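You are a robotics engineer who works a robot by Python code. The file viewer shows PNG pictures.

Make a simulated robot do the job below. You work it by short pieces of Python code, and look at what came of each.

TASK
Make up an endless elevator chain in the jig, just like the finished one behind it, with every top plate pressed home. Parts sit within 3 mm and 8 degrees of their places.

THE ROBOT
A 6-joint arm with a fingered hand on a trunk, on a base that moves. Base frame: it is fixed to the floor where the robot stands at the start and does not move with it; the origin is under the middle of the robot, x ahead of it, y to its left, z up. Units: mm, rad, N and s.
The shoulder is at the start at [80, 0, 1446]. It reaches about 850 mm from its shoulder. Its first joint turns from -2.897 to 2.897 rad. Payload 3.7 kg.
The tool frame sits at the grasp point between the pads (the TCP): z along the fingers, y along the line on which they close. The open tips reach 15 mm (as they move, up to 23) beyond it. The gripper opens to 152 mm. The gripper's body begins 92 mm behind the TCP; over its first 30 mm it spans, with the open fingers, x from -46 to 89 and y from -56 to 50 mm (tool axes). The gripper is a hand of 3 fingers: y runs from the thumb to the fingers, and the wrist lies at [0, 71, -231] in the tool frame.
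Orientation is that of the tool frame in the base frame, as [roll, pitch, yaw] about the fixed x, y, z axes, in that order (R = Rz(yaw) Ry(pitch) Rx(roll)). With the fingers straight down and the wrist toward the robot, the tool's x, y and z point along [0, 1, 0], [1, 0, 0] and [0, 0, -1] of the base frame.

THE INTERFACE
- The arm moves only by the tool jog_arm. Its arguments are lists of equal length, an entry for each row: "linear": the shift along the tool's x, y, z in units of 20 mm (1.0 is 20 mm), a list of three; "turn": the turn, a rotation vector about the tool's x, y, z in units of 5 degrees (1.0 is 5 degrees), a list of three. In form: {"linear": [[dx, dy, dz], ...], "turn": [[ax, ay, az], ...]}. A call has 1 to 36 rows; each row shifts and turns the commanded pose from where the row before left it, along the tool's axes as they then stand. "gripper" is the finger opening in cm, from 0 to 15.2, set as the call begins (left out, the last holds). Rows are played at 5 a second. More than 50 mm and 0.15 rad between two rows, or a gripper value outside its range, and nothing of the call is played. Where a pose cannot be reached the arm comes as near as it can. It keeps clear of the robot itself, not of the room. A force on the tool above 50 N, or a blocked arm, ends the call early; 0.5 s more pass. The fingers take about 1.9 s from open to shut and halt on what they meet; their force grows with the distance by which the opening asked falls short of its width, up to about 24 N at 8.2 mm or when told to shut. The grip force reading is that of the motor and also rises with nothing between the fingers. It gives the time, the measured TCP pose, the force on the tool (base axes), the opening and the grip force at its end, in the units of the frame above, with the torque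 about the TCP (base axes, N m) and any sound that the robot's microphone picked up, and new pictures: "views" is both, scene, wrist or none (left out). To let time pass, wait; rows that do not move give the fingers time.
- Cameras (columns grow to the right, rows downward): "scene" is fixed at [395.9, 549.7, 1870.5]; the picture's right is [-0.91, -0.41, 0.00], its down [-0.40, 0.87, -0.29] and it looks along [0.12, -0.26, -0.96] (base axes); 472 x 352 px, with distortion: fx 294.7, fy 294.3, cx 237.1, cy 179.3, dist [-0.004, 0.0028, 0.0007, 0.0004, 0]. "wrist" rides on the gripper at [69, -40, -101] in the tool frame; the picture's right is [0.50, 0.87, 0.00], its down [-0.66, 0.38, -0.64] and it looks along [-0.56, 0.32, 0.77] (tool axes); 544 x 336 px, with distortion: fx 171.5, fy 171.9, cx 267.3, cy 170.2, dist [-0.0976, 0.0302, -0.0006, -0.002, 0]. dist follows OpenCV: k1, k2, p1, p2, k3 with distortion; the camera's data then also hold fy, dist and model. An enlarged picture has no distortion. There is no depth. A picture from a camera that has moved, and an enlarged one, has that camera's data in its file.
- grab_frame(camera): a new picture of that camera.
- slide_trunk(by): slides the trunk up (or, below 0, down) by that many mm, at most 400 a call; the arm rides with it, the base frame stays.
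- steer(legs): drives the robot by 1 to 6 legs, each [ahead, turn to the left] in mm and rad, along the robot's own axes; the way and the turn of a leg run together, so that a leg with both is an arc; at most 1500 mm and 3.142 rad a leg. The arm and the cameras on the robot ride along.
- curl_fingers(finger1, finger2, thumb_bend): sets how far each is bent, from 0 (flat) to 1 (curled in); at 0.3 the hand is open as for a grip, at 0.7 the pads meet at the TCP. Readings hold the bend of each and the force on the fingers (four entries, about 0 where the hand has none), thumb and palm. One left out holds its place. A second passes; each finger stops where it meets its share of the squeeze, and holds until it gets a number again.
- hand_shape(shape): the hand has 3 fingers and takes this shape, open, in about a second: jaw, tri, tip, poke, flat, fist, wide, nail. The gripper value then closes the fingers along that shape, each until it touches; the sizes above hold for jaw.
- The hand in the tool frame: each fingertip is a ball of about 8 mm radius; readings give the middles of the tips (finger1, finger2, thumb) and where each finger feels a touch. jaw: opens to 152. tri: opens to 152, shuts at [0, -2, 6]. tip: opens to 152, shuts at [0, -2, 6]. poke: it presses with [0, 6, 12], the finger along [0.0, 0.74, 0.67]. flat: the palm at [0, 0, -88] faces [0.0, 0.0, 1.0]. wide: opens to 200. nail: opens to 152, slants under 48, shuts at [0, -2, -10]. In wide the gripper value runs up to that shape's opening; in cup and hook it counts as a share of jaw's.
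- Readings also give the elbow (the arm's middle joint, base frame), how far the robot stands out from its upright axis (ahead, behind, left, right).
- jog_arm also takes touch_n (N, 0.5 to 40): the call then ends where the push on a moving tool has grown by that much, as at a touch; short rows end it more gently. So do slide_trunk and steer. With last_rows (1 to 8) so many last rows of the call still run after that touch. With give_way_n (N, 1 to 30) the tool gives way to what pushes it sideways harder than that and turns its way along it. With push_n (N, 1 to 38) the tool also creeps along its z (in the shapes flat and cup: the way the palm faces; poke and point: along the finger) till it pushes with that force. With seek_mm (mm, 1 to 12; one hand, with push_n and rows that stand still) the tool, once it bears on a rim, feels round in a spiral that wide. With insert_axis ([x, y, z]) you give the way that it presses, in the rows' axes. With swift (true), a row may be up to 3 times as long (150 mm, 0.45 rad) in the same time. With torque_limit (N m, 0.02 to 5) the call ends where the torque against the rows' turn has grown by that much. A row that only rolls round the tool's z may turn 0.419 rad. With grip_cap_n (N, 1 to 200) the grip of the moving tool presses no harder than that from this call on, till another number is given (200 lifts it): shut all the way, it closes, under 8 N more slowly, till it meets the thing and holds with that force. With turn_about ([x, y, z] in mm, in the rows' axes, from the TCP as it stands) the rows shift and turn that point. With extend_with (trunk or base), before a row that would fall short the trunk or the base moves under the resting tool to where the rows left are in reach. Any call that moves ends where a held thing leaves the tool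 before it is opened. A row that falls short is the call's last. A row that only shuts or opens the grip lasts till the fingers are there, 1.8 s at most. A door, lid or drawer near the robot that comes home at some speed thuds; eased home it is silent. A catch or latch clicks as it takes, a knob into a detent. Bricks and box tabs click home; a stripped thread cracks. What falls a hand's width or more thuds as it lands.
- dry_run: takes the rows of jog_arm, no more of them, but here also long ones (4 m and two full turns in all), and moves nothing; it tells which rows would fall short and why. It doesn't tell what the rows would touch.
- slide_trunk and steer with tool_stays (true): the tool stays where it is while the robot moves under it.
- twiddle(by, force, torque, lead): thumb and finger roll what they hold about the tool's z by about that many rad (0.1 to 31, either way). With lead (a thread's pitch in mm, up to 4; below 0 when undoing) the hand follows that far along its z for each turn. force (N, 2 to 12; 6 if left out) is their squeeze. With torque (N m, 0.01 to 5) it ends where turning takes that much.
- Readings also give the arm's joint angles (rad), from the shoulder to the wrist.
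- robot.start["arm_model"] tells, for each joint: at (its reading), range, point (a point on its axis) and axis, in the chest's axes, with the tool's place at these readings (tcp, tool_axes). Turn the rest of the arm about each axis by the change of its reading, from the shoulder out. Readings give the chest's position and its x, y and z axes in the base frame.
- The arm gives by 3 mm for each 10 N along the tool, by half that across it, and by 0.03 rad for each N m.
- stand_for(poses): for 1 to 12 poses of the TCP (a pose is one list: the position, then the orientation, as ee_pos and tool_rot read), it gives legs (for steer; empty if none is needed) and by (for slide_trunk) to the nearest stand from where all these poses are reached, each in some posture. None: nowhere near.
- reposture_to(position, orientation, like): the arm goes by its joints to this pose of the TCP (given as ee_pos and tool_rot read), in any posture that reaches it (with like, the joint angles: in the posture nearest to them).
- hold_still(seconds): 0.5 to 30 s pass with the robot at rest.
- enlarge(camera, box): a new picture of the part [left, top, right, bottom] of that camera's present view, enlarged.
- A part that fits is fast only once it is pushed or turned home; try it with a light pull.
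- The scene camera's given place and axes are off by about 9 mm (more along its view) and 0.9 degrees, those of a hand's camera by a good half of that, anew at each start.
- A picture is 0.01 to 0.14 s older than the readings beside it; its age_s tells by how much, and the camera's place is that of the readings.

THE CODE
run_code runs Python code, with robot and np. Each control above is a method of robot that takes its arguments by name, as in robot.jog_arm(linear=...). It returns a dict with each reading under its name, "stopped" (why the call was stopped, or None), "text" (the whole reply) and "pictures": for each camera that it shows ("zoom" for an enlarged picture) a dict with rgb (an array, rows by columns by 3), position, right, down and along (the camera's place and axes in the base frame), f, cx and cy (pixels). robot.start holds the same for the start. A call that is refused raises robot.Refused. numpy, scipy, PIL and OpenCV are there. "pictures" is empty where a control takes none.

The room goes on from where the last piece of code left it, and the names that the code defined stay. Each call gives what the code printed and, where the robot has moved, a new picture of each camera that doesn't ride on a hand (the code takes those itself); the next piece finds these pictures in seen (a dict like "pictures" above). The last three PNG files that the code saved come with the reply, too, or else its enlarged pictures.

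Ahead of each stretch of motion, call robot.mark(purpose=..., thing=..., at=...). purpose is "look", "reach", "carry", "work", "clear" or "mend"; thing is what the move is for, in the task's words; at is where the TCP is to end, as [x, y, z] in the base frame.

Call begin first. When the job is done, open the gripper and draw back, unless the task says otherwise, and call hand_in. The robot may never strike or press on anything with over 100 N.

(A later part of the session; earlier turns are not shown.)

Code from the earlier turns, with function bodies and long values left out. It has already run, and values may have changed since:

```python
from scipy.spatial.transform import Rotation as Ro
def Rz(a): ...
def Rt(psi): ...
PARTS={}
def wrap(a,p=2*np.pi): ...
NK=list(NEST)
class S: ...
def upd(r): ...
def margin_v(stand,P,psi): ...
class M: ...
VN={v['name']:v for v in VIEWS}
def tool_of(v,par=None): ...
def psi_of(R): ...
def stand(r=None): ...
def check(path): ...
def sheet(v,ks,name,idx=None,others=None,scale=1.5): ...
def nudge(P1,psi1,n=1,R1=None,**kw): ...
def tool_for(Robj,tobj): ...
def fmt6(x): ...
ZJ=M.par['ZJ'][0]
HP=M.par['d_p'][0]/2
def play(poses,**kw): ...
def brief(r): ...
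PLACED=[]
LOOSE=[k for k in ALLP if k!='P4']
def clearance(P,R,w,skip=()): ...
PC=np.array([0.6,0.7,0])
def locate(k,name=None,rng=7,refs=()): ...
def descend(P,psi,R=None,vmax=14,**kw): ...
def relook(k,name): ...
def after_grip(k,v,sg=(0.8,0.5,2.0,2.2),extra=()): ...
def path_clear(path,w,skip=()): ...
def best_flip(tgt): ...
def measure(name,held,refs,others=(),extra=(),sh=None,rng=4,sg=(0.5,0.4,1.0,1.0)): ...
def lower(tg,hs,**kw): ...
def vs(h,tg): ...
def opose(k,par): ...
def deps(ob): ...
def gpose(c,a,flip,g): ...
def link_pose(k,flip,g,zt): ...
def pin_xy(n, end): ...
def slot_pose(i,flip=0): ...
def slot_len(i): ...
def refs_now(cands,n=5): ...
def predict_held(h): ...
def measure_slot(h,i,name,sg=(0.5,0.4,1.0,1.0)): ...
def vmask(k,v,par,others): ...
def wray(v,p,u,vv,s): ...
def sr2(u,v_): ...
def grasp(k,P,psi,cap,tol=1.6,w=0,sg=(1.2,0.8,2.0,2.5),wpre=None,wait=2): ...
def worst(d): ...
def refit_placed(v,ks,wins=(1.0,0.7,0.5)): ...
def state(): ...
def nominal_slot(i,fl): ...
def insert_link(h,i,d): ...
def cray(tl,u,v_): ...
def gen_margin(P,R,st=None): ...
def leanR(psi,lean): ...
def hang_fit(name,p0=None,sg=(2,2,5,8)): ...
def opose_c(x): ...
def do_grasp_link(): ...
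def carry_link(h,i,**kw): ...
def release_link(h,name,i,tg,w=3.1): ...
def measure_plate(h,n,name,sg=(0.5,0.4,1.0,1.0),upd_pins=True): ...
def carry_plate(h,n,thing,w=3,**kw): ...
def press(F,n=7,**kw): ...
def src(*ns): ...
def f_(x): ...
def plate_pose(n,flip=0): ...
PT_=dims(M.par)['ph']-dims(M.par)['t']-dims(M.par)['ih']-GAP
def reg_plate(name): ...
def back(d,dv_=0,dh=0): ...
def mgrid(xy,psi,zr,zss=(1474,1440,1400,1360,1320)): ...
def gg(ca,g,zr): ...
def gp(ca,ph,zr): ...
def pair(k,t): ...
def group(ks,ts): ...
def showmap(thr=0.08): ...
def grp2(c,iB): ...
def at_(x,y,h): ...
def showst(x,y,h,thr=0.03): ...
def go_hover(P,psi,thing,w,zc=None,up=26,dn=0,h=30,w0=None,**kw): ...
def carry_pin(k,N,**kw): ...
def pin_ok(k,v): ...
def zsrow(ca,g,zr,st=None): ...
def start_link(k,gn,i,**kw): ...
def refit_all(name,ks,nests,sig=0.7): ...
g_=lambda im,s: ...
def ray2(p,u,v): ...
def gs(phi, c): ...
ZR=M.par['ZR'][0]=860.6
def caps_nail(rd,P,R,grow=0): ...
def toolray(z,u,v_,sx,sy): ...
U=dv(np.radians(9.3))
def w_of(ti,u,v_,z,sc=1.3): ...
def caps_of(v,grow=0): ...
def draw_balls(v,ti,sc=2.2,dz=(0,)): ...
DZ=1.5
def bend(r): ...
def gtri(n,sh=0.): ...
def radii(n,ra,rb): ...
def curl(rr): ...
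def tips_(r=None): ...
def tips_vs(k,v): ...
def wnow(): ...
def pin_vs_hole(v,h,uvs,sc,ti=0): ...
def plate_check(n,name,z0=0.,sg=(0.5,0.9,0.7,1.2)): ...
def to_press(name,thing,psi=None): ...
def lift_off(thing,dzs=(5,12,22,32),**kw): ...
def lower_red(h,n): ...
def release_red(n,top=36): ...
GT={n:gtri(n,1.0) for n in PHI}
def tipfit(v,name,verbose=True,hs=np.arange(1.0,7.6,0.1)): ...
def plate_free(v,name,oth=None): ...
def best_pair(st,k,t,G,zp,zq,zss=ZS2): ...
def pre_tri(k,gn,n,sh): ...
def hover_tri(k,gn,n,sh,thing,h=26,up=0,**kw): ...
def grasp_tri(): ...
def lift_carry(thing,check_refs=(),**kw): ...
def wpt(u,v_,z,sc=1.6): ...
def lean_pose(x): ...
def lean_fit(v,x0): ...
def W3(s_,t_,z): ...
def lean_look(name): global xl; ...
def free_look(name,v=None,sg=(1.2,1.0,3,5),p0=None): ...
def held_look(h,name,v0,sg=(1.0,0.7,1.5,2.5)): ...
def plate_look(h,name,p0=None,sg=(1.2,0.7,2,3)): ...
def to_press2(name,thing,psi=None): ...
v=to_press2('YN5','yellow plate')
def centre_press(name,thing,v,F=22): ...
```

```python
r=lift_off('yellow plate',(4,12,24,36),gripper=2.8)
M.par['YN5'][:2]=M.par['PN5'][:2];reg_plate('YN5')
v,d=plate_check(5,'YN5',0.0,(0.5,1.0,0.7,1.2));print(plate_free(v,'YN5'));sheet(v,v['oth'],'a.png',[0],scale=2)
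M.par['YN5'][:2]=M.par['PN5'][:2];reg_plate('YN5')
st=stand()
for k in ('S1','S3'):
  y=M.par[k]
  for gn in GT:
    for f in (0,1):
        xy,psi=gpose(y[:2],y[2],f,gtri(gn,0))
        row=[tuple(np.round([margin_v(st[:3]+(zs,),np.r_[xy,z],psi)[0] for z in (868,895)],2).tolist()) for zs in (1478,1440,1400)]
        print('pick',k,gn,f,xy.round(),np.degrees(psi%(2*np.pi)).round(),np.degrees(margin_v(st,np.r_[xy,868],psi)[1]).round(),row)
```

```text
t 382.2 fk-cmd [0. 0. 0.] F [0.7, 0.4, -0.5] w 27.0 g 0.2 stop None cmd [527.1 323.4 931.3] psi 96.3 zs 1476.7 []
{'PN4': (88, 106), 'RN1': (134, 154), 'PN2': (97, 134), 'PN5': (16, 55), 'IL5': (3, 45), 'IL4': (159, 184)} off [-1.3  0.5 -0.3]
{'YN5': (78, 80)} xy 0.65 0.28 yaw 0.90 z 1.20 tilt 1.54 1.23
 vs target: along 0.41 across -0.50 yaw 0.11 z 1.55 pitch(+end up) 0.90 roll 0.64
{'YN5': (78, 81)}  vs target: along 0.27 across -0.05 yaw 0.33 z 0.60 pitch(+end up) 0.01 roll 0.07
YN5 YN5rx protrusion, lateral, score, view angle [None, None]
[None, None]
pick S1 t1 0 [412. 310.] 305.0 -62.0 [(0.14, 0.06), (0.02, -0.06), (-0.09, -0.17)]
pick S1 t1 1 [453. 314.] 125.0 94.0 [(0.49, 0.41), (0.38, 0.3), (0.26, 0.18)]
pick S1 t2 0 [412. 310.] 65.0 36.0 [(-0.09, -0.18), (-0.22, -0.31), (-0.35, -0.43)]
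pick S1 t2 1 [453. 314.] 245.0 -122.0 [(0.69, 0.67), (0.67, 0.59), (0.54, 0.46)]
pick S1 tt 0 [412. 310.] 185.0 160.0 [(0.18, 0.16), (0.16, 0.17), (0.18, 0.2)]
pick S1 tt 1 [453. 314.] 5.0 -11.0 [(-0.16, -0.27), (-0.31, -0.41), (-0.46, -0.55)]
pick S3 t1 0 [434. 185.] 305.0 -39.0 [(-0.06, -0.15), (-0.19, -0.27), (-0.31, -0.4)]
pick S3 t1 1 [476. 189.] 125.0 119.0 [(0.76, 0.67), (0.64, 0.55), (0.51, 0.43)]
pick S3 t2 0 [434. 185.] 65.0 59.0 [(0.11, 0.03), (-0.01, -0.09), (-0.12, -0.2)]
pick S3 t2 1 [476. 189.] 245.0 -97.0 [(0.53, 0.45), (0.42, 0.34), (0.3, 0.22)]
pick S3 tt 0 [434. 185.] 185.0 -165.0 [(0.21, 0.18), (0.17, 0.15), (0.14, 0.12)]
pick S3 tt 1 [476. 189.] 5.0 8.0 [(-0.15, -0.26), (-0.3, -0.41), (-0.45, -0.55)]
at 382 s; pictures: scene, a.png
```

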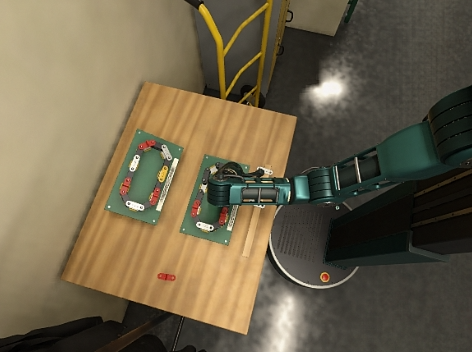

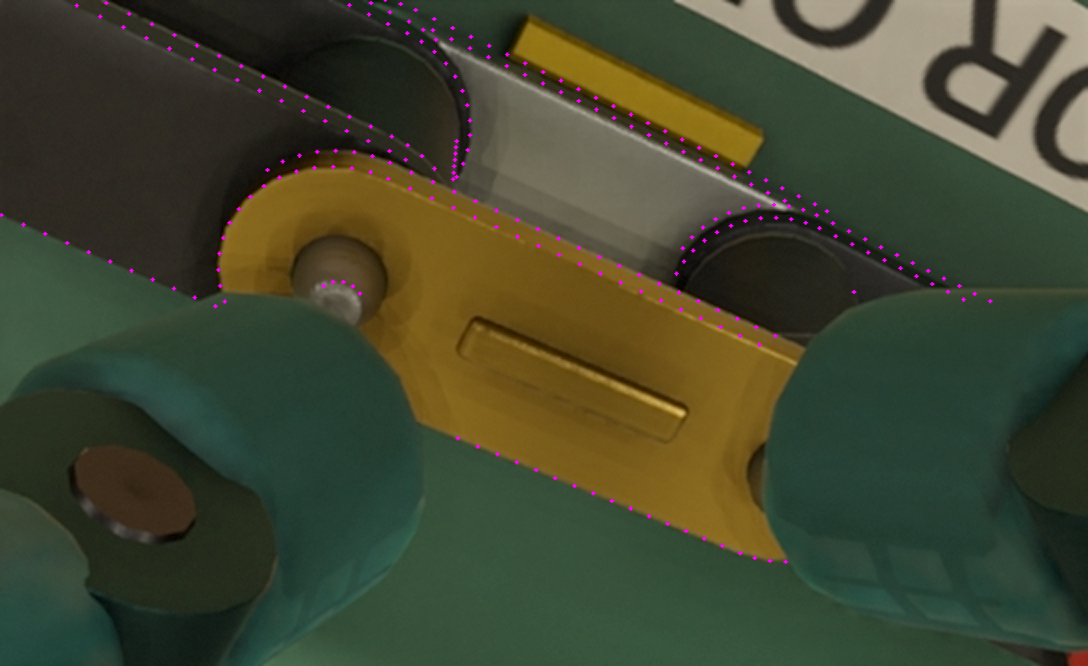

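```python
ZF=6.8
r=hover_tri('S3','t1',4,0,'steel plate',h=26,up=0)
if r:
    v,g=locate('S3');print(g,M.par['S3'][:2],np.degrees(M.par['S3'][2]),'s',M.par['S3'][:2]@U);tips_vs('S3',v);sheet(v,['S3'],'a.png',[0],scale=2)
```

```text
('S3', 't1', 4, 1, 0) 0.67 125.34654762170258
clear {} {}
rows 9 margin 0.13 end 0.67 every row is in reach
t 383.4 fk-cmd [0.3 0.2 0. ] F [-0.5, 0.2, -0.3] w 54.8 g 0.1 stop None cmd [527.1 323.4 931.3] psi 96.3 zs 1476.7 []
 r [55.7 21.8 23.2] z [8.2 6.7 7.4] bend [0.45, 0.63, 0.63] [0.1, 0.1, 0.1, 0.0, 0.0, 0.0] None
t 385.6 fk-cmd [ 1.6 -0.9  0.1] F [-0.4, -0.9, 0.1] w 63.8 g 0.0 stop None cmd [474.2 189.6 893.1] psi 125.4 zs 1476.7 []
 t 385.6 r [64.5 21.8 23.2] az [ 30. 148. -88.] z [6.2 6.7 7.4] bend [0.4, 0.63, 0.63] [0.1, 0.1, 0.0, 0.0, 0.1, 0.1] None
S3a {'S3': (155, 168)} moved [-0.  -0.5] 0.1 view [-0.   0.  -0.3 -1.1 -0.2 -0. ] off [-2.2  1.1 -0.8] -0.26
0.9226190476190477 [454.91032413 186.67360888] 5.461616128173847 s 479.0980223125147
 tips in plate frame (z from mid-plane) [[-43.0, -0.7, 27.5], [31.9, 19.0, 26.7], [32.4, -20.7, 26.2]] gaps [5.  4.7 6.5]
at 386 s; pictures: scene, b.png, a.png
```

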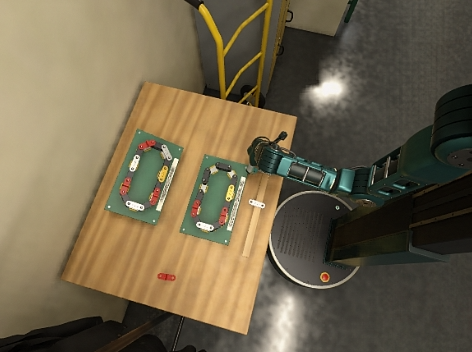

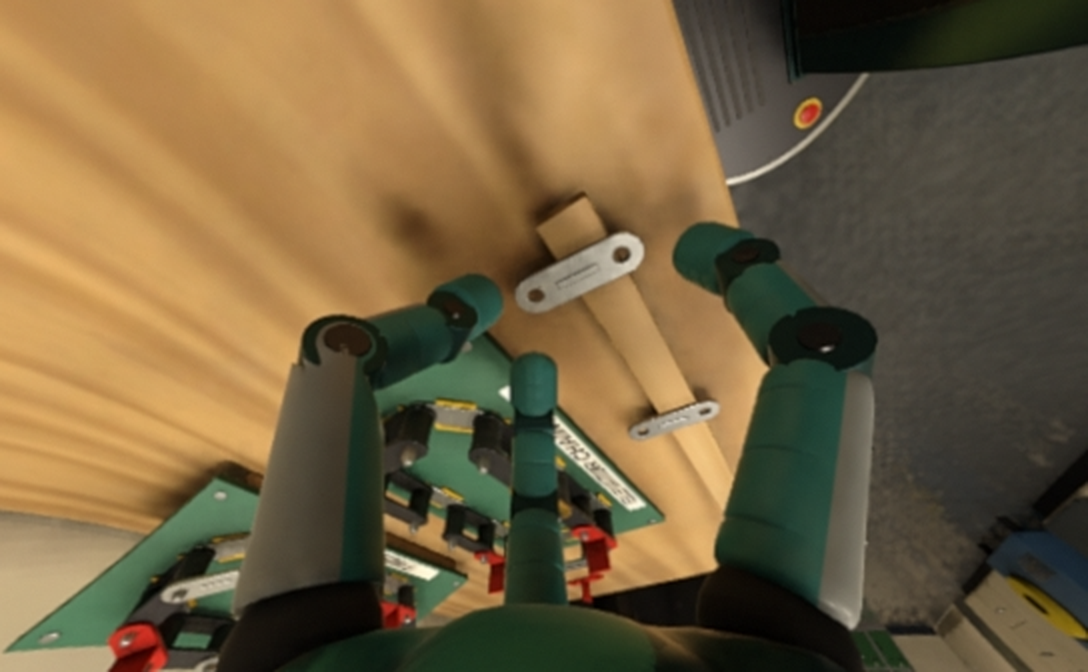

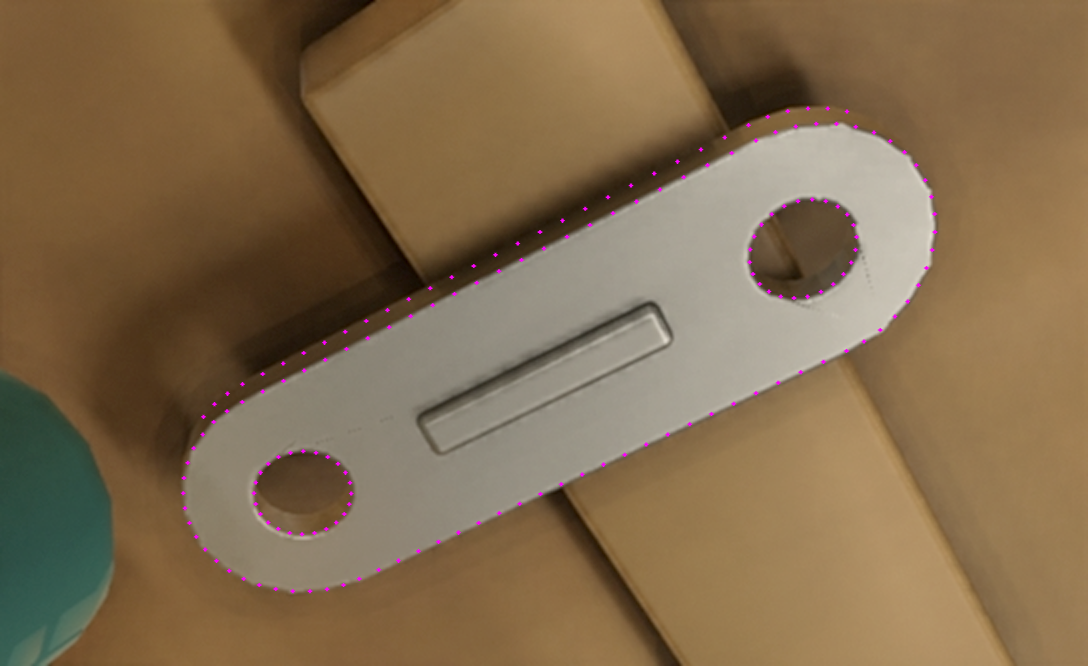

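```python
def down_tri(tz=0.7):
    k,gn,n,f,sh=S.job;zt=np.array(S.last['fingertips'])[:,2].mean();P,psi=link_pose(k,f,gtri(gn,sh),ZR+1.35-DZ+zt+tz)
    r=descend(P,psi,grip_cap_n=10);brief(r);tips_()
    v,Pt,R,q=relook(k,k+'g');e=P-Pt;print(q,'err',e.round(2),np.degrees(wrap(psi-psi_of(R))).round(2));t=tips_vs(k,v)
    if q[k][0]<0.7*q[k][1] or np.linalg.norm(e)>3.5: return v,t,False
    if np.hypot(*e[:2])>1.9 or abs(t[:,2].mean()-tz)>0.7:
        P[2]=Pt[2]+tz-t[:,2].mean();r=nudge(P+S.off,psi+S.dpsi);v,Pt,R,q=relook(k,k+'g');print(' nudged',(P-Pt).round(2));t=tips_vs(k,v)
    return v,t,True
def contact_r(k,v):
    Pt,R=tool_of(v);Ro_,to=opose(k,M.par);out=[]
    for tp in np.array(v['rd']['fingertips']):
        r0=np.hypot(*tp[:2]);rs=np.arange(r0,0,-0.1);q=(Pt+np.c_[np.outer(rs,tp[:2]/r0),np.full(len(rs),6.)]@R.T-to)@Ro_
        out.append(rs[np.argmax(np.hypot(np.maximum(np.abs(q[:,0])-HP,0),q[:,1])<17.35)])
    return np.array(out)
def close_tri(v,od=(4.2,4.2,4.2)):
    k,gn,n,f,sh=S.job;rc=contact_r(k,v);print('contact r',rc.round(1));r=curl(rc-od)
    for _ in range(2):
        if min(np.array(S.last['finger forces'])[[0,1,4]])>1.8: break
        r=upd(robot.hold_still(seconds=0.5));tips_()
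    v2=after_grip(k,v,(1.5,0.7,2,2.5));h=k+'h';print(S.ht.round(1),fmt6(M.par[h]),S.last['contact_force']);t=tips_vs(h,v2);S.held=h;sheet(v2,[h],'a.png',[0],scale=1.8);return v2,t
v,t,ok=down_tri();print(ok,contact_r('S3',v))
```

```text
t 386.6 fk-cmd [ 1.9 -1.   1.2] F [-0.4, -1.2, 0.4] w 63.8 g 0.2 stop None cmd [473.3 189.7 867.1] psi 125.2 zs 1476.7 []
 t 386.6 r [64.5 21.8 23.2] az [ 30. 148. -88.] z [6.2 6.7 7.4] bend [0.4, 0.63, 0.63] [0.1, 0.0, 0.1, 0.0, 0.0, 0.1] None
{'S3': (157, 169)} err [-0.1   0.14 -0.75] -0.06
 tips in plate frame (z from mid-plane) [[-43.8, -0.5, 2.2], [31.1, 19.0, 1.4], [31.5, -20.7, 0.9]] gaps [5.8 4.3 6.1]
 nudged [ 0.08  0.21 -0.78]
 tips in plate frame (z from mid-plane) [[-44.0, -0.6, 2.2], [30.9, 18.9, 1.4], [31.4, -20.8, 0.9]] gaps [6.  4.2 6. ]
True [58.39806199 17.51559076 17.11745033]
at 387 s; pictures: scene, 1566_zoom.png, 1568_zoom.png
```

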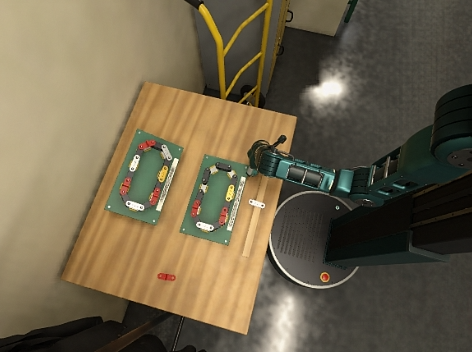

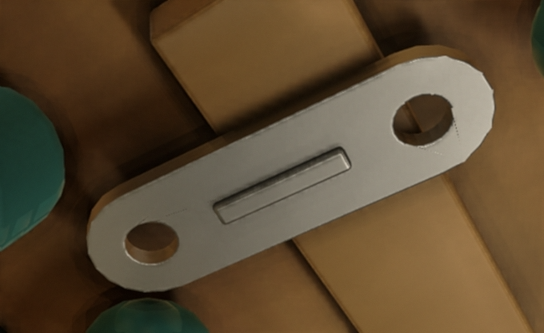

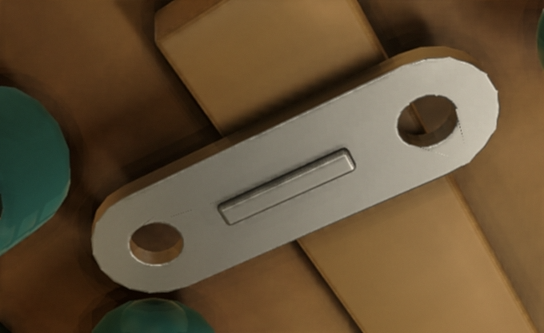

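```python
R1=S.R@Ro.from_rotvec(np.radians(0.4)*np.array([np.sin(np.radians(30)),-np.cos(np.radians(30)),0])).as_matrix()
print((S.R.T@R1@[56,32,6]).round(2))
r=play([(S.P-[0,0,1.0],R1)]);brief(r)
v,Pt,R,q=relook('S3','S3g');t=tips_vs('S3',v)
if -0.6<t[:,2].mean()<1.0 and t[:,2].max()<1.6:
    v2,t=close_tri(v,(3.6,4.4,4.4))
```

```text
[55.96 31.98  6.45]
t 387.4 fk-cmd [ 1.6 -1.   1.4] F [-0.2, 0.2, 0.1] w 63.8 g 0.1 stop None cmd [473.2 189.8 865.3] psi 125.1 zs 1476.7 []
 tips in plate frame (z from mid-plane) [[-43.8, -0.0, 0.6], [31.2, 18.9, 0.6], [31.4, -20.8, -0.0]] gaps [5.8 4.3 6.1]
contact r [58.6 17.4 17.1]
t 388.6 fk-cmd [ 1.6 -0.9  1.7] F [-0.1, -0.9, 0.5] w 51.0 g 5.8 stop None cmd [473.2 189.8 865.3] psi 125.1 zs 1476.7 []
 r [57.5 16.2 14. ] z [6.2 7.6 5.8] bend [0.44, 0.65, 0.67] [3.1, 4.2, 0.0, 0.0, 4.7, 0.1] [[44.2, 27.6, 6.4], [-8.3, 4.9, 6.7], [-0.2, -7.5, 5.9]]
 gripped {'S3h': (147, 152)} xy -1.40 0.51 yaw -0.97 z 0.47 tilt -2.37 1.05 sd xy 0.08 0.30 yaw 0.63 z 0.40 tilt 0.53 0.78
[18.7 11.6  6.5] xy 453.51 187.19 yaw 4.50 z 861.07 tilt -2.37 1.05 [-0.1, -0.9, 0.5]
 tips in plate frame (z from mid-plane) [[-35.5, -1.6, -0.6], [29.9, 13.7, 0.4], [28.9, -12.7, 1.2]] gaps [-2.4 -0.8 -2.2]
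at 389 s; pictures: scene, a.png
```

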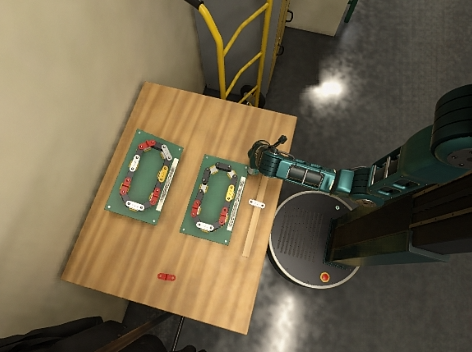

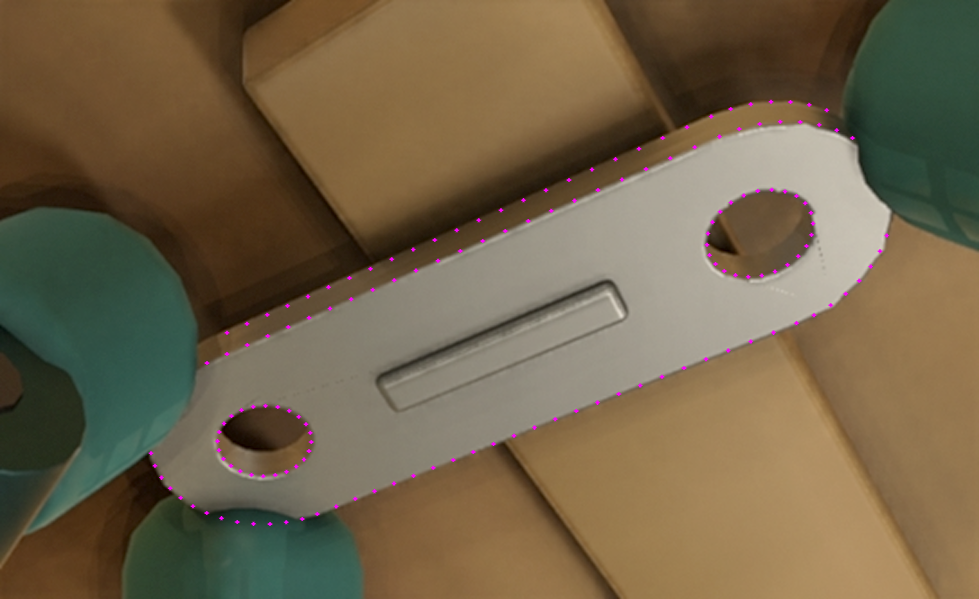

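```python
def lift_carry2(thing,v0,**kw):
    k,gn,n,f,sh=S.job;h=k+'h';tg=plate_pose(n);tg=plate_pose(n,best_flip(tg));Pt,R=tool_for(*tg)
    robot.mark(purpose='carry',thing=thing,at=(Pt+S.off+[0,0,5]).tolist())
    P0=S.P.copy();r=play([(P0+[0,0,z],S.R.copy()) for z in(1.5,4,8)]);brief(r);tips_()
    held_look(h,h+'l',v0);Pt,R=tool_of(VN[list(VN)[-1]]);t=tips_vs(h,VN[list(VN)[-1]])
    if np.degrees(np.hypot(*M.par[h][4:]))>7.5 or min(np.array(S.last['finger forces'])[[0,1,4]])<1.2 or t[:,2].max()>2.2: print('HALT');return
    kw.setdefault('up',22);kw.setdefault('zbot',914);d=carry_plate(h,n,thing,w=wnow(),**kw);tips_();return d
d=lift_carry2('steel plate',v2)
```

```text
t 389.5 fk-cmd [ 2.5 -0.5  0.2] F [0.2, 0.7, -0.8] w 50.6 g 6.0 stop None cmd [473.2 189.8 873.3] psi 125.1 zs 1476.7 []
 t 389.5 r [57.5 16.2 14. ] az [ 29. 150. -89.] z [6.2 7.6 5.8] bend [0.44, 0.65, 0.67] [3.6, 4.4, 0.0, 0.1, 5.1, 0.1] [[44.4, 27.0, 5.9], [-9.0, 5.4, 6.6], [0.1, -7.8, 6.0]]
{'S3h': (145, 155)} [18.6 11.8  6.5] xy 455.37 189.36 yaw 4.68 z 868.79 tilt -3.41 1.05
 tips in plate frame (z from mid-plane) [[-35.6, -1.8, -0.7], [29.8, 13.4, 0.7], [28.8, -13.0, 1.0]] gaps [-2.3 -1.1 -2. ]
 tips in plate frame (z from mid-plane) [[-35.6, -1.8, -0.7], [29.8, 13.4, 0.7], [28.8, -13.0, 1.0]] gaps [-2.3 -1.1 -2. ]
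flip 0
held clear {'PN4': 4.5, 'IL3': 13.3, 'IL4': 13.3} hand clear {'PN4': 4.2, 'IL3': 6.2, 'IL4': 3.9, 'PN3': 13.3}
rows 11 margin 0.23 end 0.26 every row is in reach
t 392.2 fk-cmd [1.3 0.7 1.6] F [0.3, -0.3, -0.2] w 50.7 g 7.0 stop None cmd [570.1 236.1 905.4] psi 85.0 zs 1476.7 []
[3.7, 4.4, 0.0, 0.0, 5.0, 0.0] [[50.1, 28.3, 6.2], [-14.0, 8.2, 7.6], [0.2, -14.0, 5.8]]
S3hp {'PN4': (62, 67), 'IL4': (102, 113), 'IL3': (68, 98), 'RN6': (130, 166), 'PN2': (76, 142), 'PN6': (33, 78)} [ 1.7 -0.1  0.3  3.   2.   1.9] off [-2.7 -0.3 -2. ]
 held {'S3h': (150, 156)} moved xy -0.09 -0.06 yaw 0.44 z 0.25 tilt 0.81 0.26 sd xy 0.20 0.23 yaw 0.66 z 0.35 tilt 0.44 0.80
 pins {'PN4': ((65, 69), [-0.1, -0.15], 0.0), 'IL4': ((100, 113), [-0.0, 0.04], -0.22), 'IL3': ((71, 101), [-0.01, -0.23], -0.02)}
 vs target: along -1.02 across -1.32 yaw 0.77 z 11.96 pitch(+end up) -1.00 roll 0.19
 t 392.2 r [57.5 16.2 14. ] az [ 29. 150. -89.] z [6.2 7.6 5.8] bend [0.44, 0.65, 0.67] [3.7, 4.4, 0.0, 0.0, 5.0, 0.0] [[43.7, 26.9, 6.2], [-9.5, 5.3, 7.0], [0.4, -6.5, 5.8]]
at 392 s; pictures: scene, c.png, b.png, a.png
```

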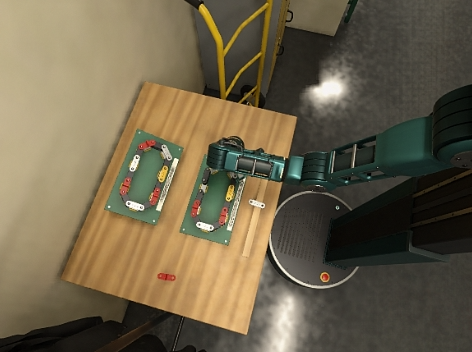

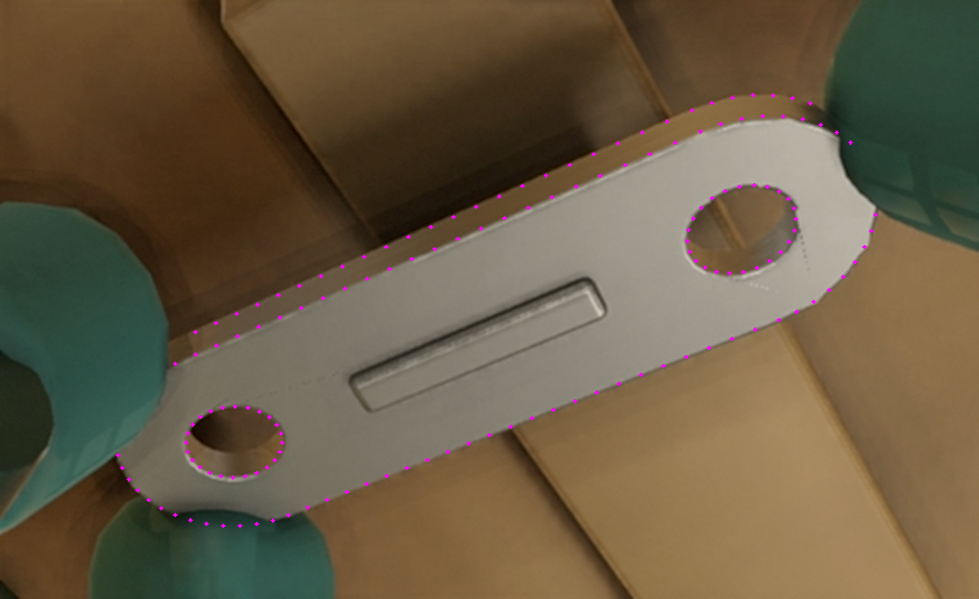

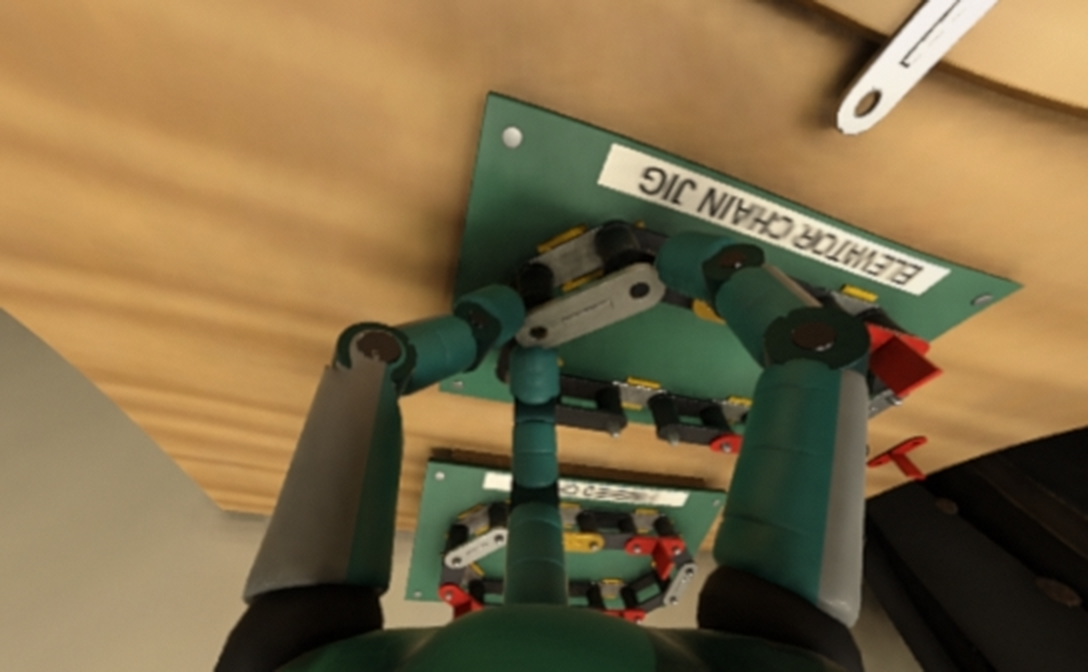

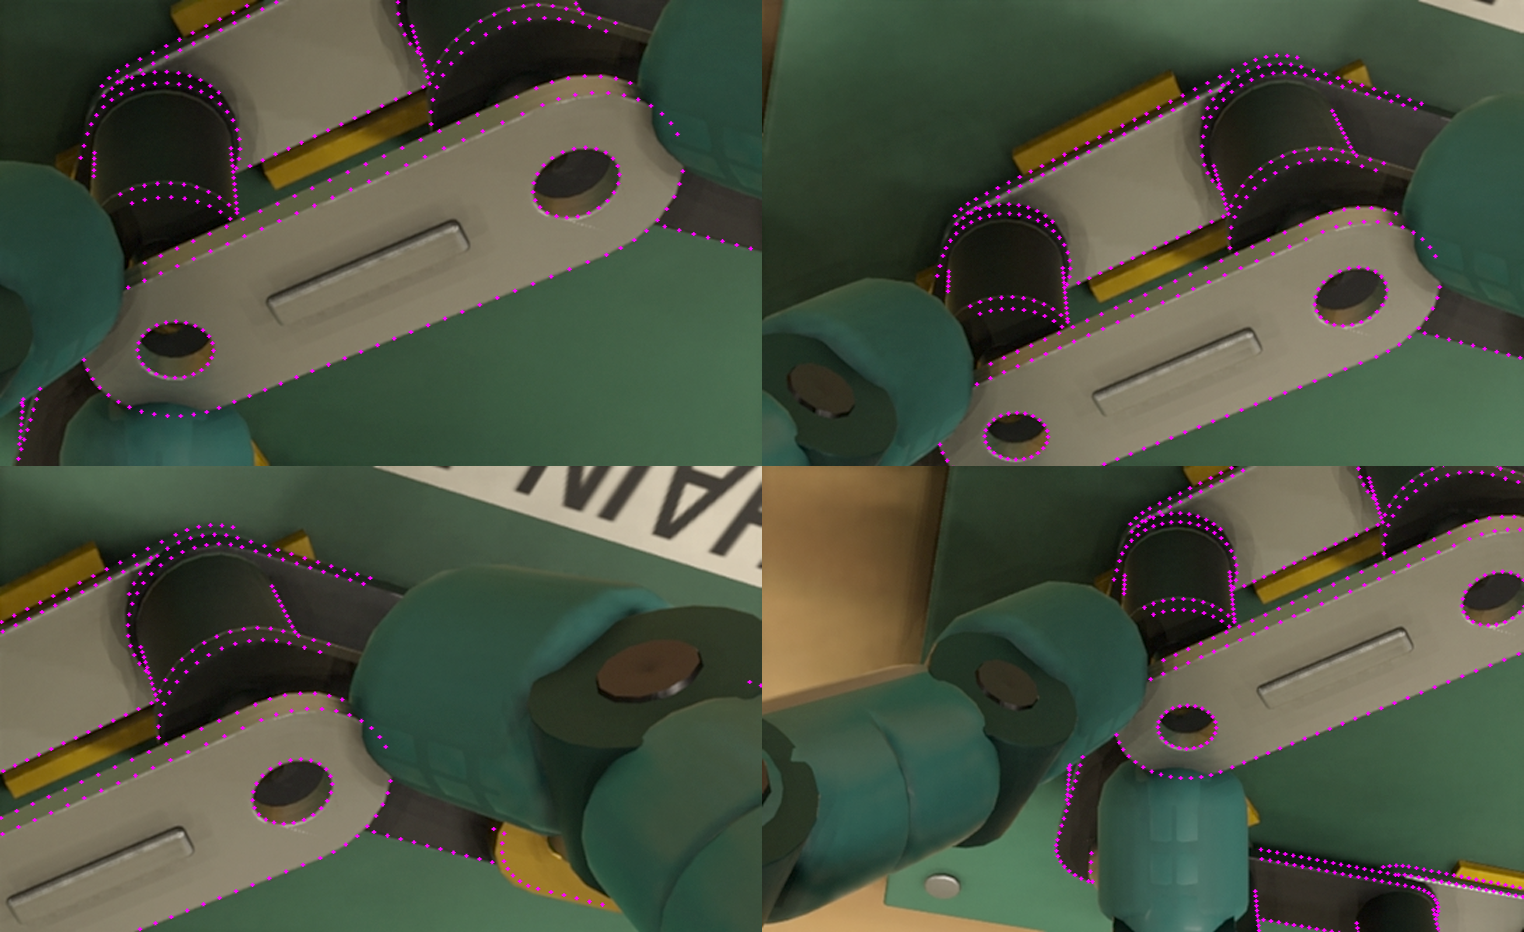

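```python
def lower_flat(h,n):
    tg=plate_pose(n,S.fl);r=lower(tg,(PT_+4.0,PT_+2.6,PT_+1.4),touch_n=2.5);tips_()
    v=measure_plate(h,n,h+'s');tg=plate_pose(n,S.fl);d=vs(h,tg)
    if not r['stopped'] and worst(d)<1.5:
        r=lower(tg,(min(d[3]-0.3,PT_+1.0),PT_+0.1,PT_-0.7),touch_n=2.0);tips_()
        v=measure_plate(h,n,h+'t');tg=plate_pose(n,S.fl);d=vs(h,tg)
    tips_vs(h,v);sheet(v,v['oth'],'a.png',[0],scale=2.2);return v,d
v,d=lower_flat('S3h',4)
```

```text
t 393.1 fk-cmd [1.5 0.  0.6] F [-0.1, -0.2, -0.4] w 50.7 g 6.7 stop None cmd [571.5 236.4 902.4] psi 84.3 zs 1476.7 []
 t 393.1 r [57.5 16.2 14. ] az [ 29. 150. -89.] z [6.2 7.6 5.8] bend [0.44, 0.65, 0.67] [3.7, 4.4, 0.0, 0.1, 5.0, 0.0] [[43.9, 27.1, 5.3], [-10.1, 5.2, 7.2], [0.1, -6.9, 6.4]]
S3hs {'PN4': (66, 68), 'IL4': (97, 108), 'IL3': (68, 95), 'RN6': (141, 181), 'PN2': (84, 143), 'PN6': (50, 78)} [2.1 0.4 0.2 3.8 2.8 4.7] off [-2.1  0.1 -1.2]
 held {'S3h': (152, 156)} moved xy -0.03 -0.01 yaw 0.05 z 0.03 tilt 0.03 0.08 sd xy 0.20 0.21 yaw 0.63 z 0.33 tilt 0.44 0.76
 pins {'PN4': ((64, 68), [-0.07, -0.1], 0.03), 'IL4': ((96, 109), [-0.05, -0.01], -0.17), 'IL3': ((79, 100), [-0.05, -0.17], -0.17)}
 vs target: along -0.35 across -0.57 yaw -0.00 z 7.77 pitch(+end up) -0.25 roll 0.02
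t 394.2 fk-cmd [ 1.2 -0.7  1. ] F [-0.2, -0.9, -0.8] w 51.1 g 6.2 stop None cmd [572.1 236.7 901.2] psi 84.3 zs 1476.7 []
 t 394.2 r [57.5 16.2 14. ] az [ 29. 150. -89.] z [6.2 7.6 5.8] bend [0.44, 0.65, 0.67] [3.7, 4.4, 0.1, 0.0, 5.0, 0.1] [[44.7, 27.0, 5.6], [-8.5, 5.1, 6.8], [-0.4, -7.0, 5.9]]
S3ht {'PN4': (65, 68), 'IL4': (42, 106), 'IL3': (79, 104), 'RN6': (147, 190), 'PN2': (87, 143), 'PN6': (43, 78)} [ 1.4  0.   1.  -0.2 -0.7 -0.2] off [-1.9  1.1 -2.4]
 held {'S3h': (149, 156)} moved xy -0.02 0.02 yaw 0.07 z -0.00 tilt -0.02 0.03 sd xy 0.21 0.21 yaw 0.65 z 0.34 tilt 0.45 0.78
 pins {'PN4': ((66, 69), [-0.03, -0.13], -0.1), 'IL4': ((84, 105), [0.29, 0.01], -0.1), 'IL3': ((88, 105), [-0.18, -0.15], 0.04)}
 vs target: along 0.54 across -0.57 yaw 0.02 z 7.21 pitch(+end up) 0.48 roll 0.19
 tips in plate frame (z from mid-plane) [[-35.5, -1.3, -1.4], [30.1, 13.3, 0.7], [28.8, -13.1, 1.2]] gaps [-2.5 -1.  -1.9]
at 394 s; pictures: scene, a.png
```

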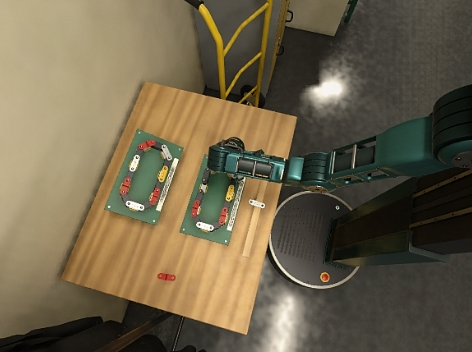

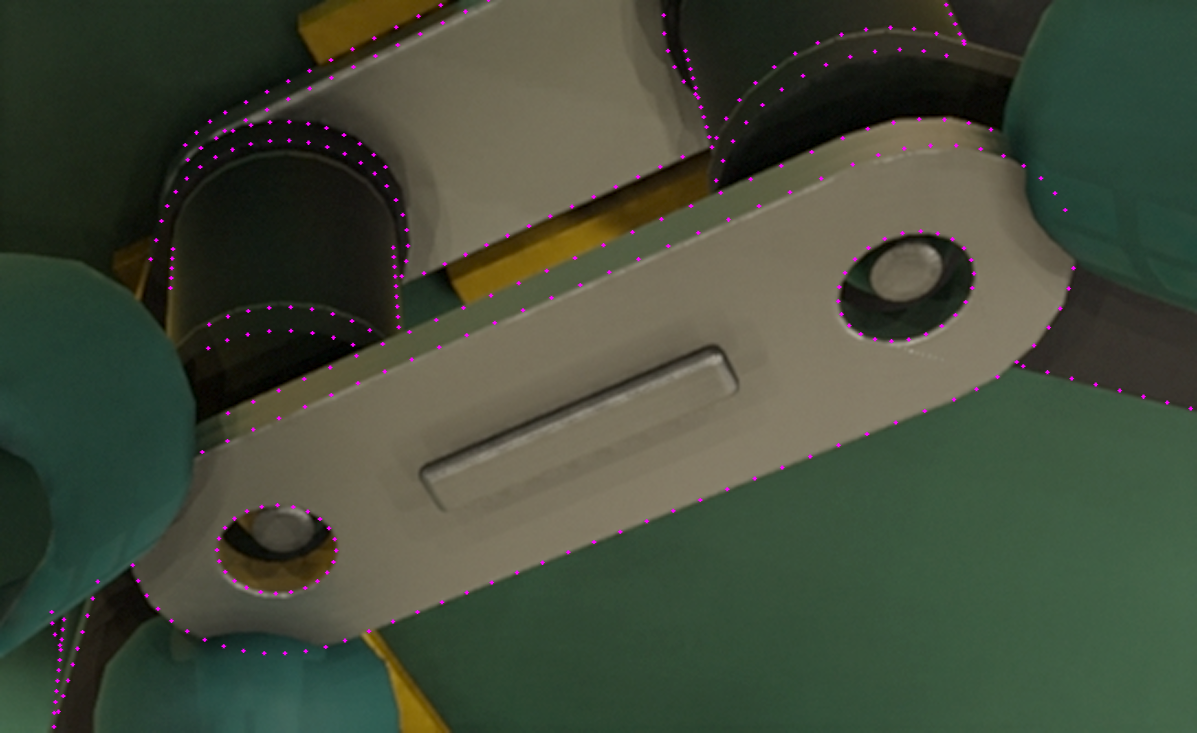

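```python
h='S3h';n=4;tg=plate_pose(n,S.fl)
r=lower(tg,(PT_-0.6,PT_-1.4),touch_n=2.0);tips_()
v=measure_plate(h,n,h+'u');tg=plate_pose(n,S.fl);d=vs(h,tg);print(worst(d))
if worst(d)<1.4 and d[3]<7.3:
    robot.mark(purpose='clear',thing='steel plate',at=S.P.tolist())
    r=curl(radii('t1',23,64));S.held=None
    v,d=plate_check(4,'SN4',2.0,(0.5,1.5,0.7,2.0));tips_vs('SN4',v)
sheet(v,v['oth'],'a.png',[0],scale=2.2)
```

```text
t 395.4 fk-cmd [0. 0. 0.] F [-0.1, 0.8, 0.3] w 52.5 g 4.7 stop stopped in row 2: the force on the tool changed by as much as was asked; the commanded pose now lies on the row's line, as far along as the tool got cmd [573.1 237.8 901.9] psi 84.4 zs 1476.7 []
 t 395.4 r [57.5 14.9 15.6] az [ 29. 150. -93.] z [6.2 6.5 6.9] bend [0.44, 0.66, 0.66] [3.6, 4.0, 0.0, 0.0, 2.3, 0.0] [[44.1, 26.3, 7.4], [-7.1, 5.5, 6.7], [-0.4, -9.3, 6.9]]
S3hu {'PN4': (66, 72), 'IL4': (82, 109), 'IL3': (77, 107), 'RN6': (142, 187), 'PN2': (87, 143), 'PN6': (52, 78)} [-0.3 -1.1  0.6 -0.9  1.1  0.3] off [-0.7  1.2 -1.2]
 held {'S3h': (152, 157)} moved xy -0.57 -1.46 yaw -1.77 z -0.41 tilt 2.59 -2.50 sd xy 0.19 0.19 yaw 0.60 z 0.32 tilt 0.50 0.80
 pins {'PN4': ((71, 75), [-0.0, -0.13], -0.08), 'IL4': ((93, 108), [0.12, 0.08], 0.02), 'IL3': ((85, 100), [-0.13, -0.01], 0.02)}
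 vs target: along 0.06 across -1.22 yaw -1.65 z 6.59 pitch(+end up) 0.31 roll 3.52
1.510048434506173
at 395 s; pictures: scene, a.png
```

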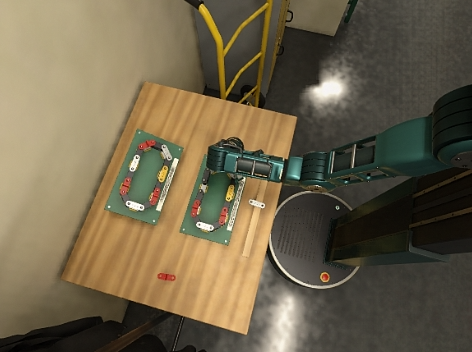

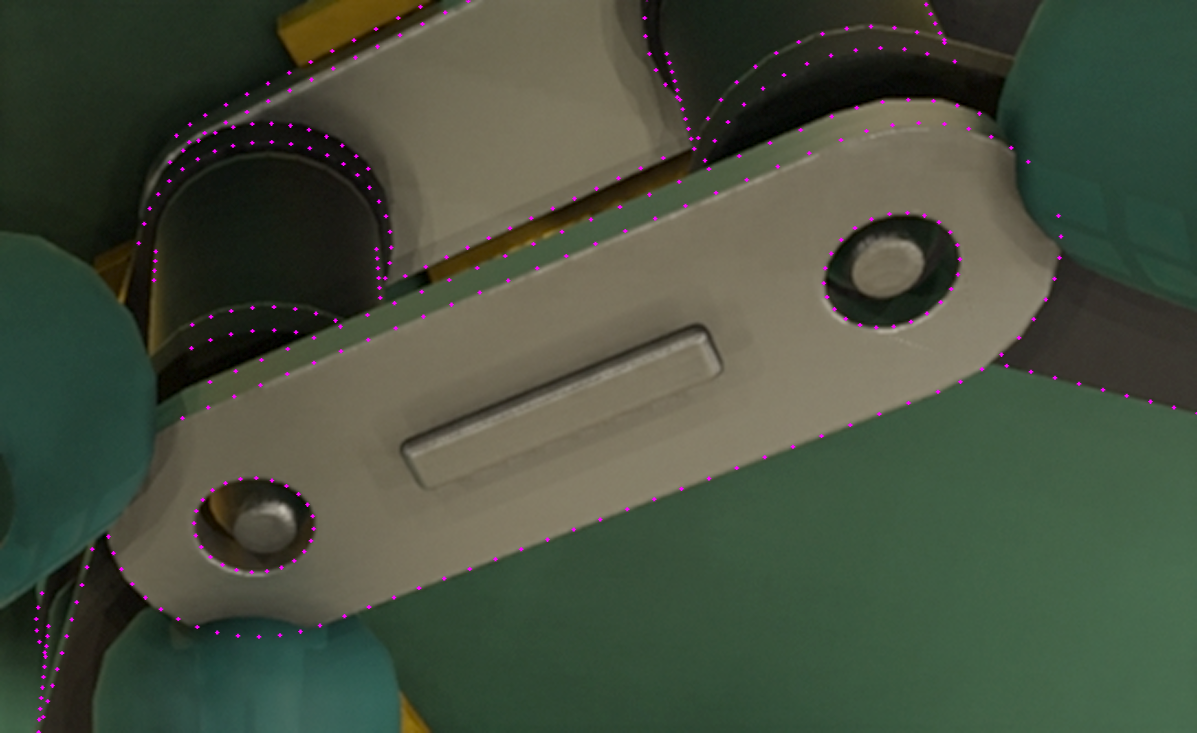

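```python
robot.mark(purpose='clear',thing='steel plate',at=S.P.tolist())
r=curl(radii('t1',23,64));S.held=None
v,d=plate_check(4,'SN4',2.0,(0.5,1.5,0.7,2.0));tips_vs('SN4',v)
sheet(v,v['oth'],'a.png',[0],scale=2.2)
```

```text
t 396.4 fk-cmd [-0.3 -0.2 -0.2] F [0.2, -0.5, -0.1] w 64.7 g 0.0 stop None cmd [573.1 237.8 901.9] psi 84.4 zs 1476.7 []
 r [66.  22.7 24. ] z [7.  5.9 5.8] bend [0.4, 0.62, 0.62] [0.0, 0.1, 0.0, 0.0, 0.0, 0.0] None
{'RN6': (141, 163), 'PN2': (85, 143), 'PN6': (43, 77), 'PN4': (96, 126), 'IL4': (110, 124), 'IL3': (108, 141)} off [-0.9  1.4 -1. ]
{'SN4': (121, 122)} xy 0.24 0.30 yaw 0.86 z 0.49 tilt 0.52 1.08
 vs target: along 0.22 across -0.57 yaw 0.61 z 2.05 pitch(+end up) -0.96 roll 1.13
 tips in plate frame (z from mid-plane) [[-44.4, 1.2, 1.7], [33.4, 19.2, 7.8], [33.6, -20.8, 6.8]] gaps [6.5 5.7 7.1]
at 396 s; pictures: scene, a.png
```

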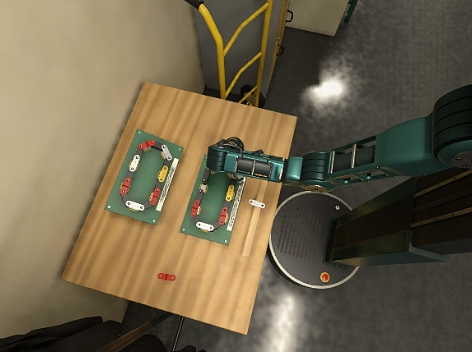

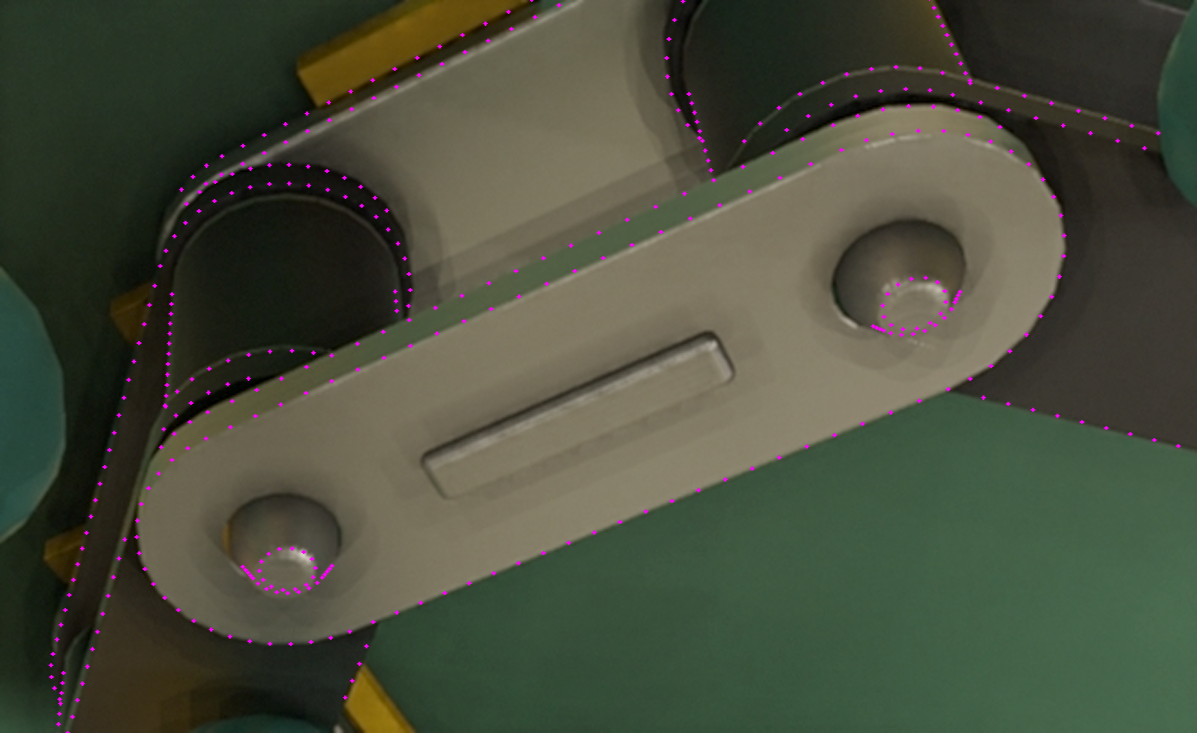

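```python
v=to_press2('SN4','steel plate')
```

```text
{'PN3': 10.0, 'PN4': 12.2, 'IL3': 7.9, 'IL4': 5.9, 'YN5': 13.8, 'SN4': 6.6} {'PN4': 1.7, 'IL3': 5.9, 'IL4': 4.5}
rows 5 margin 0.17 end 0.17 every row is in reach
t 397.9 fk-cmd [0.7 0.1 0.8] F [0.7, -0.4, 0.2] w 65.0 g 0.1 stop None cmd [556.5 249.7 918. ] psi 84.4 zs 1476.7 []
t 399.1 fk-cmd [ 0.8 -0.7  0.7] F [-0.3, 0.0, 0.6] w 40.3 g 0.2 stop None cmd [556.5 249.7 918. ] psi 84.4 zs 1476.7 []
 r [49.8 11.7  9.7] z [8.8 7.1 5.1] bend [0.48, 0.68, 0.69] [0.0, 0.0, 0.1, 0.0, 0.0, 0.1] None
 t 399.6 r [40.9 10.4  9.7] az [ 28. 152. -90.] z [10.   5.9  5.1] bend [0.52, 0.69, 0.69] [0.0, 0.0, 0.0, 0.0, 0.1, 0.0] None
 t 400.1 r [30.9 10.4  9.7] az [ 31. 152. -90.] z [10.1  5.9  5.1] bend [0.57, 0.69, 0.69] [0.0, 0.0, 0.0, 0.1, 0.1, 0.0] None
 t 400.6 r [22.9 10.4  9.7] az [ 30. 152. -90.] z [9.8 5.9 5.1] bend [0.61, 0.69, 0.69] [0.0, 0.0, 0.0, 0.1, 0.0, 0.2] None
t 401.7 fk-cmd [1.1 0.3 0.4] F [0.7, 0.4, 0.2] w 0.1 g 17.4 stop None cmd [556.5 249.7 911.1] psi 84.4 zs 1476.7 []
 t 401.7 r [6.8 6.7 6.1] az [ 36. 150. -87.] z [6.1 7.4 7.2] bend [0.7, 0.7, 0.7] [0.1, 0.1, 0.0, 0.1, 0.0, 0.0] None
SN4q {'SN4': (40, 47), 'PN4': (61, 69), 'IL4': (146, 171), 'IL3': (60, 80), 'N7': (42, 42), 'N5': (19, 30)} [ 1.1 -0.2 -1.5  0.5 -2.6 -0.2] off [-1.6  0.5 -0.5]
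 tips mean in plate frame [ 0.6  1.4 13.8]
at 402 s; pictures: scene, a.png
```

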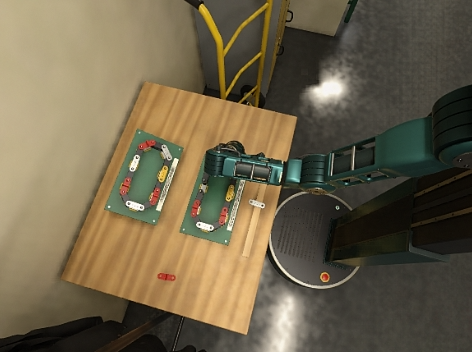

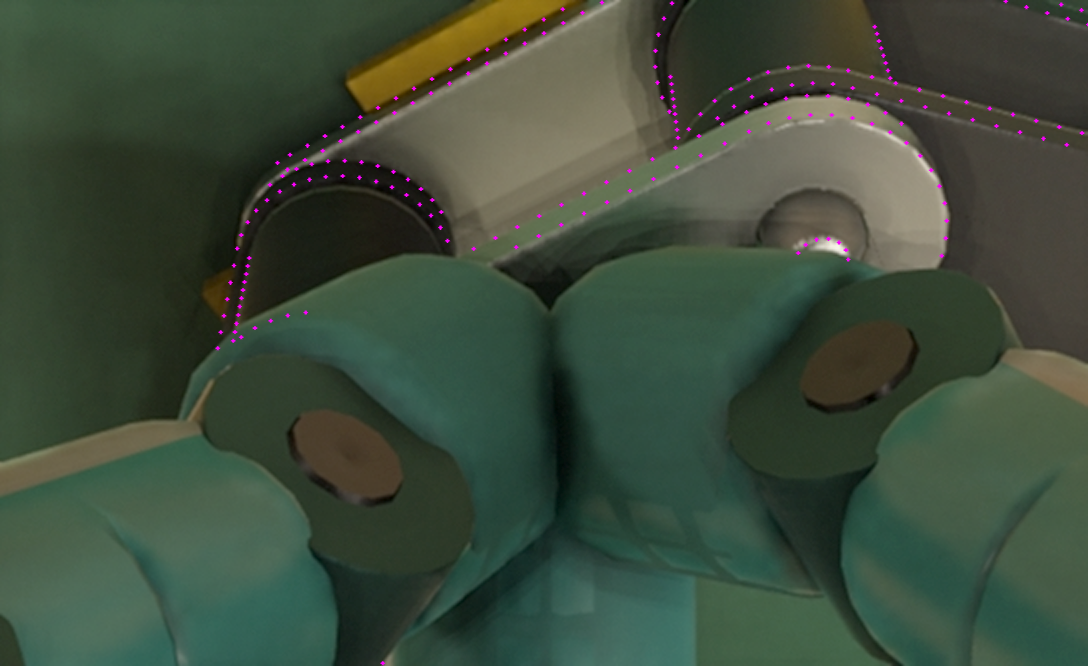

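```python
M.par['SN4'][:2]=M.par['PN4'][:2];r=centre_press('SN4','steel plate',v)
```

```text
dz -4.5 {'clock': 403.9, 'contact_force': [-3.2, -0.4, 22.0], 'mean force': [-1.81, 0.61, 17.24], 'moment': [-0.03, -0.06, 0.04], 'finger forces': [0.1, 0.0, 0.0, 0.0, 0.0, 0.0], 'fingertips': [[6.6, 3.9, 6.2], [-5.6, 2.7, 6.1], [0.3, -6.1, 7.2]], 'touch': None, 'stopped': None} ['heard: snap']
at 404 s; pictures: scene
```

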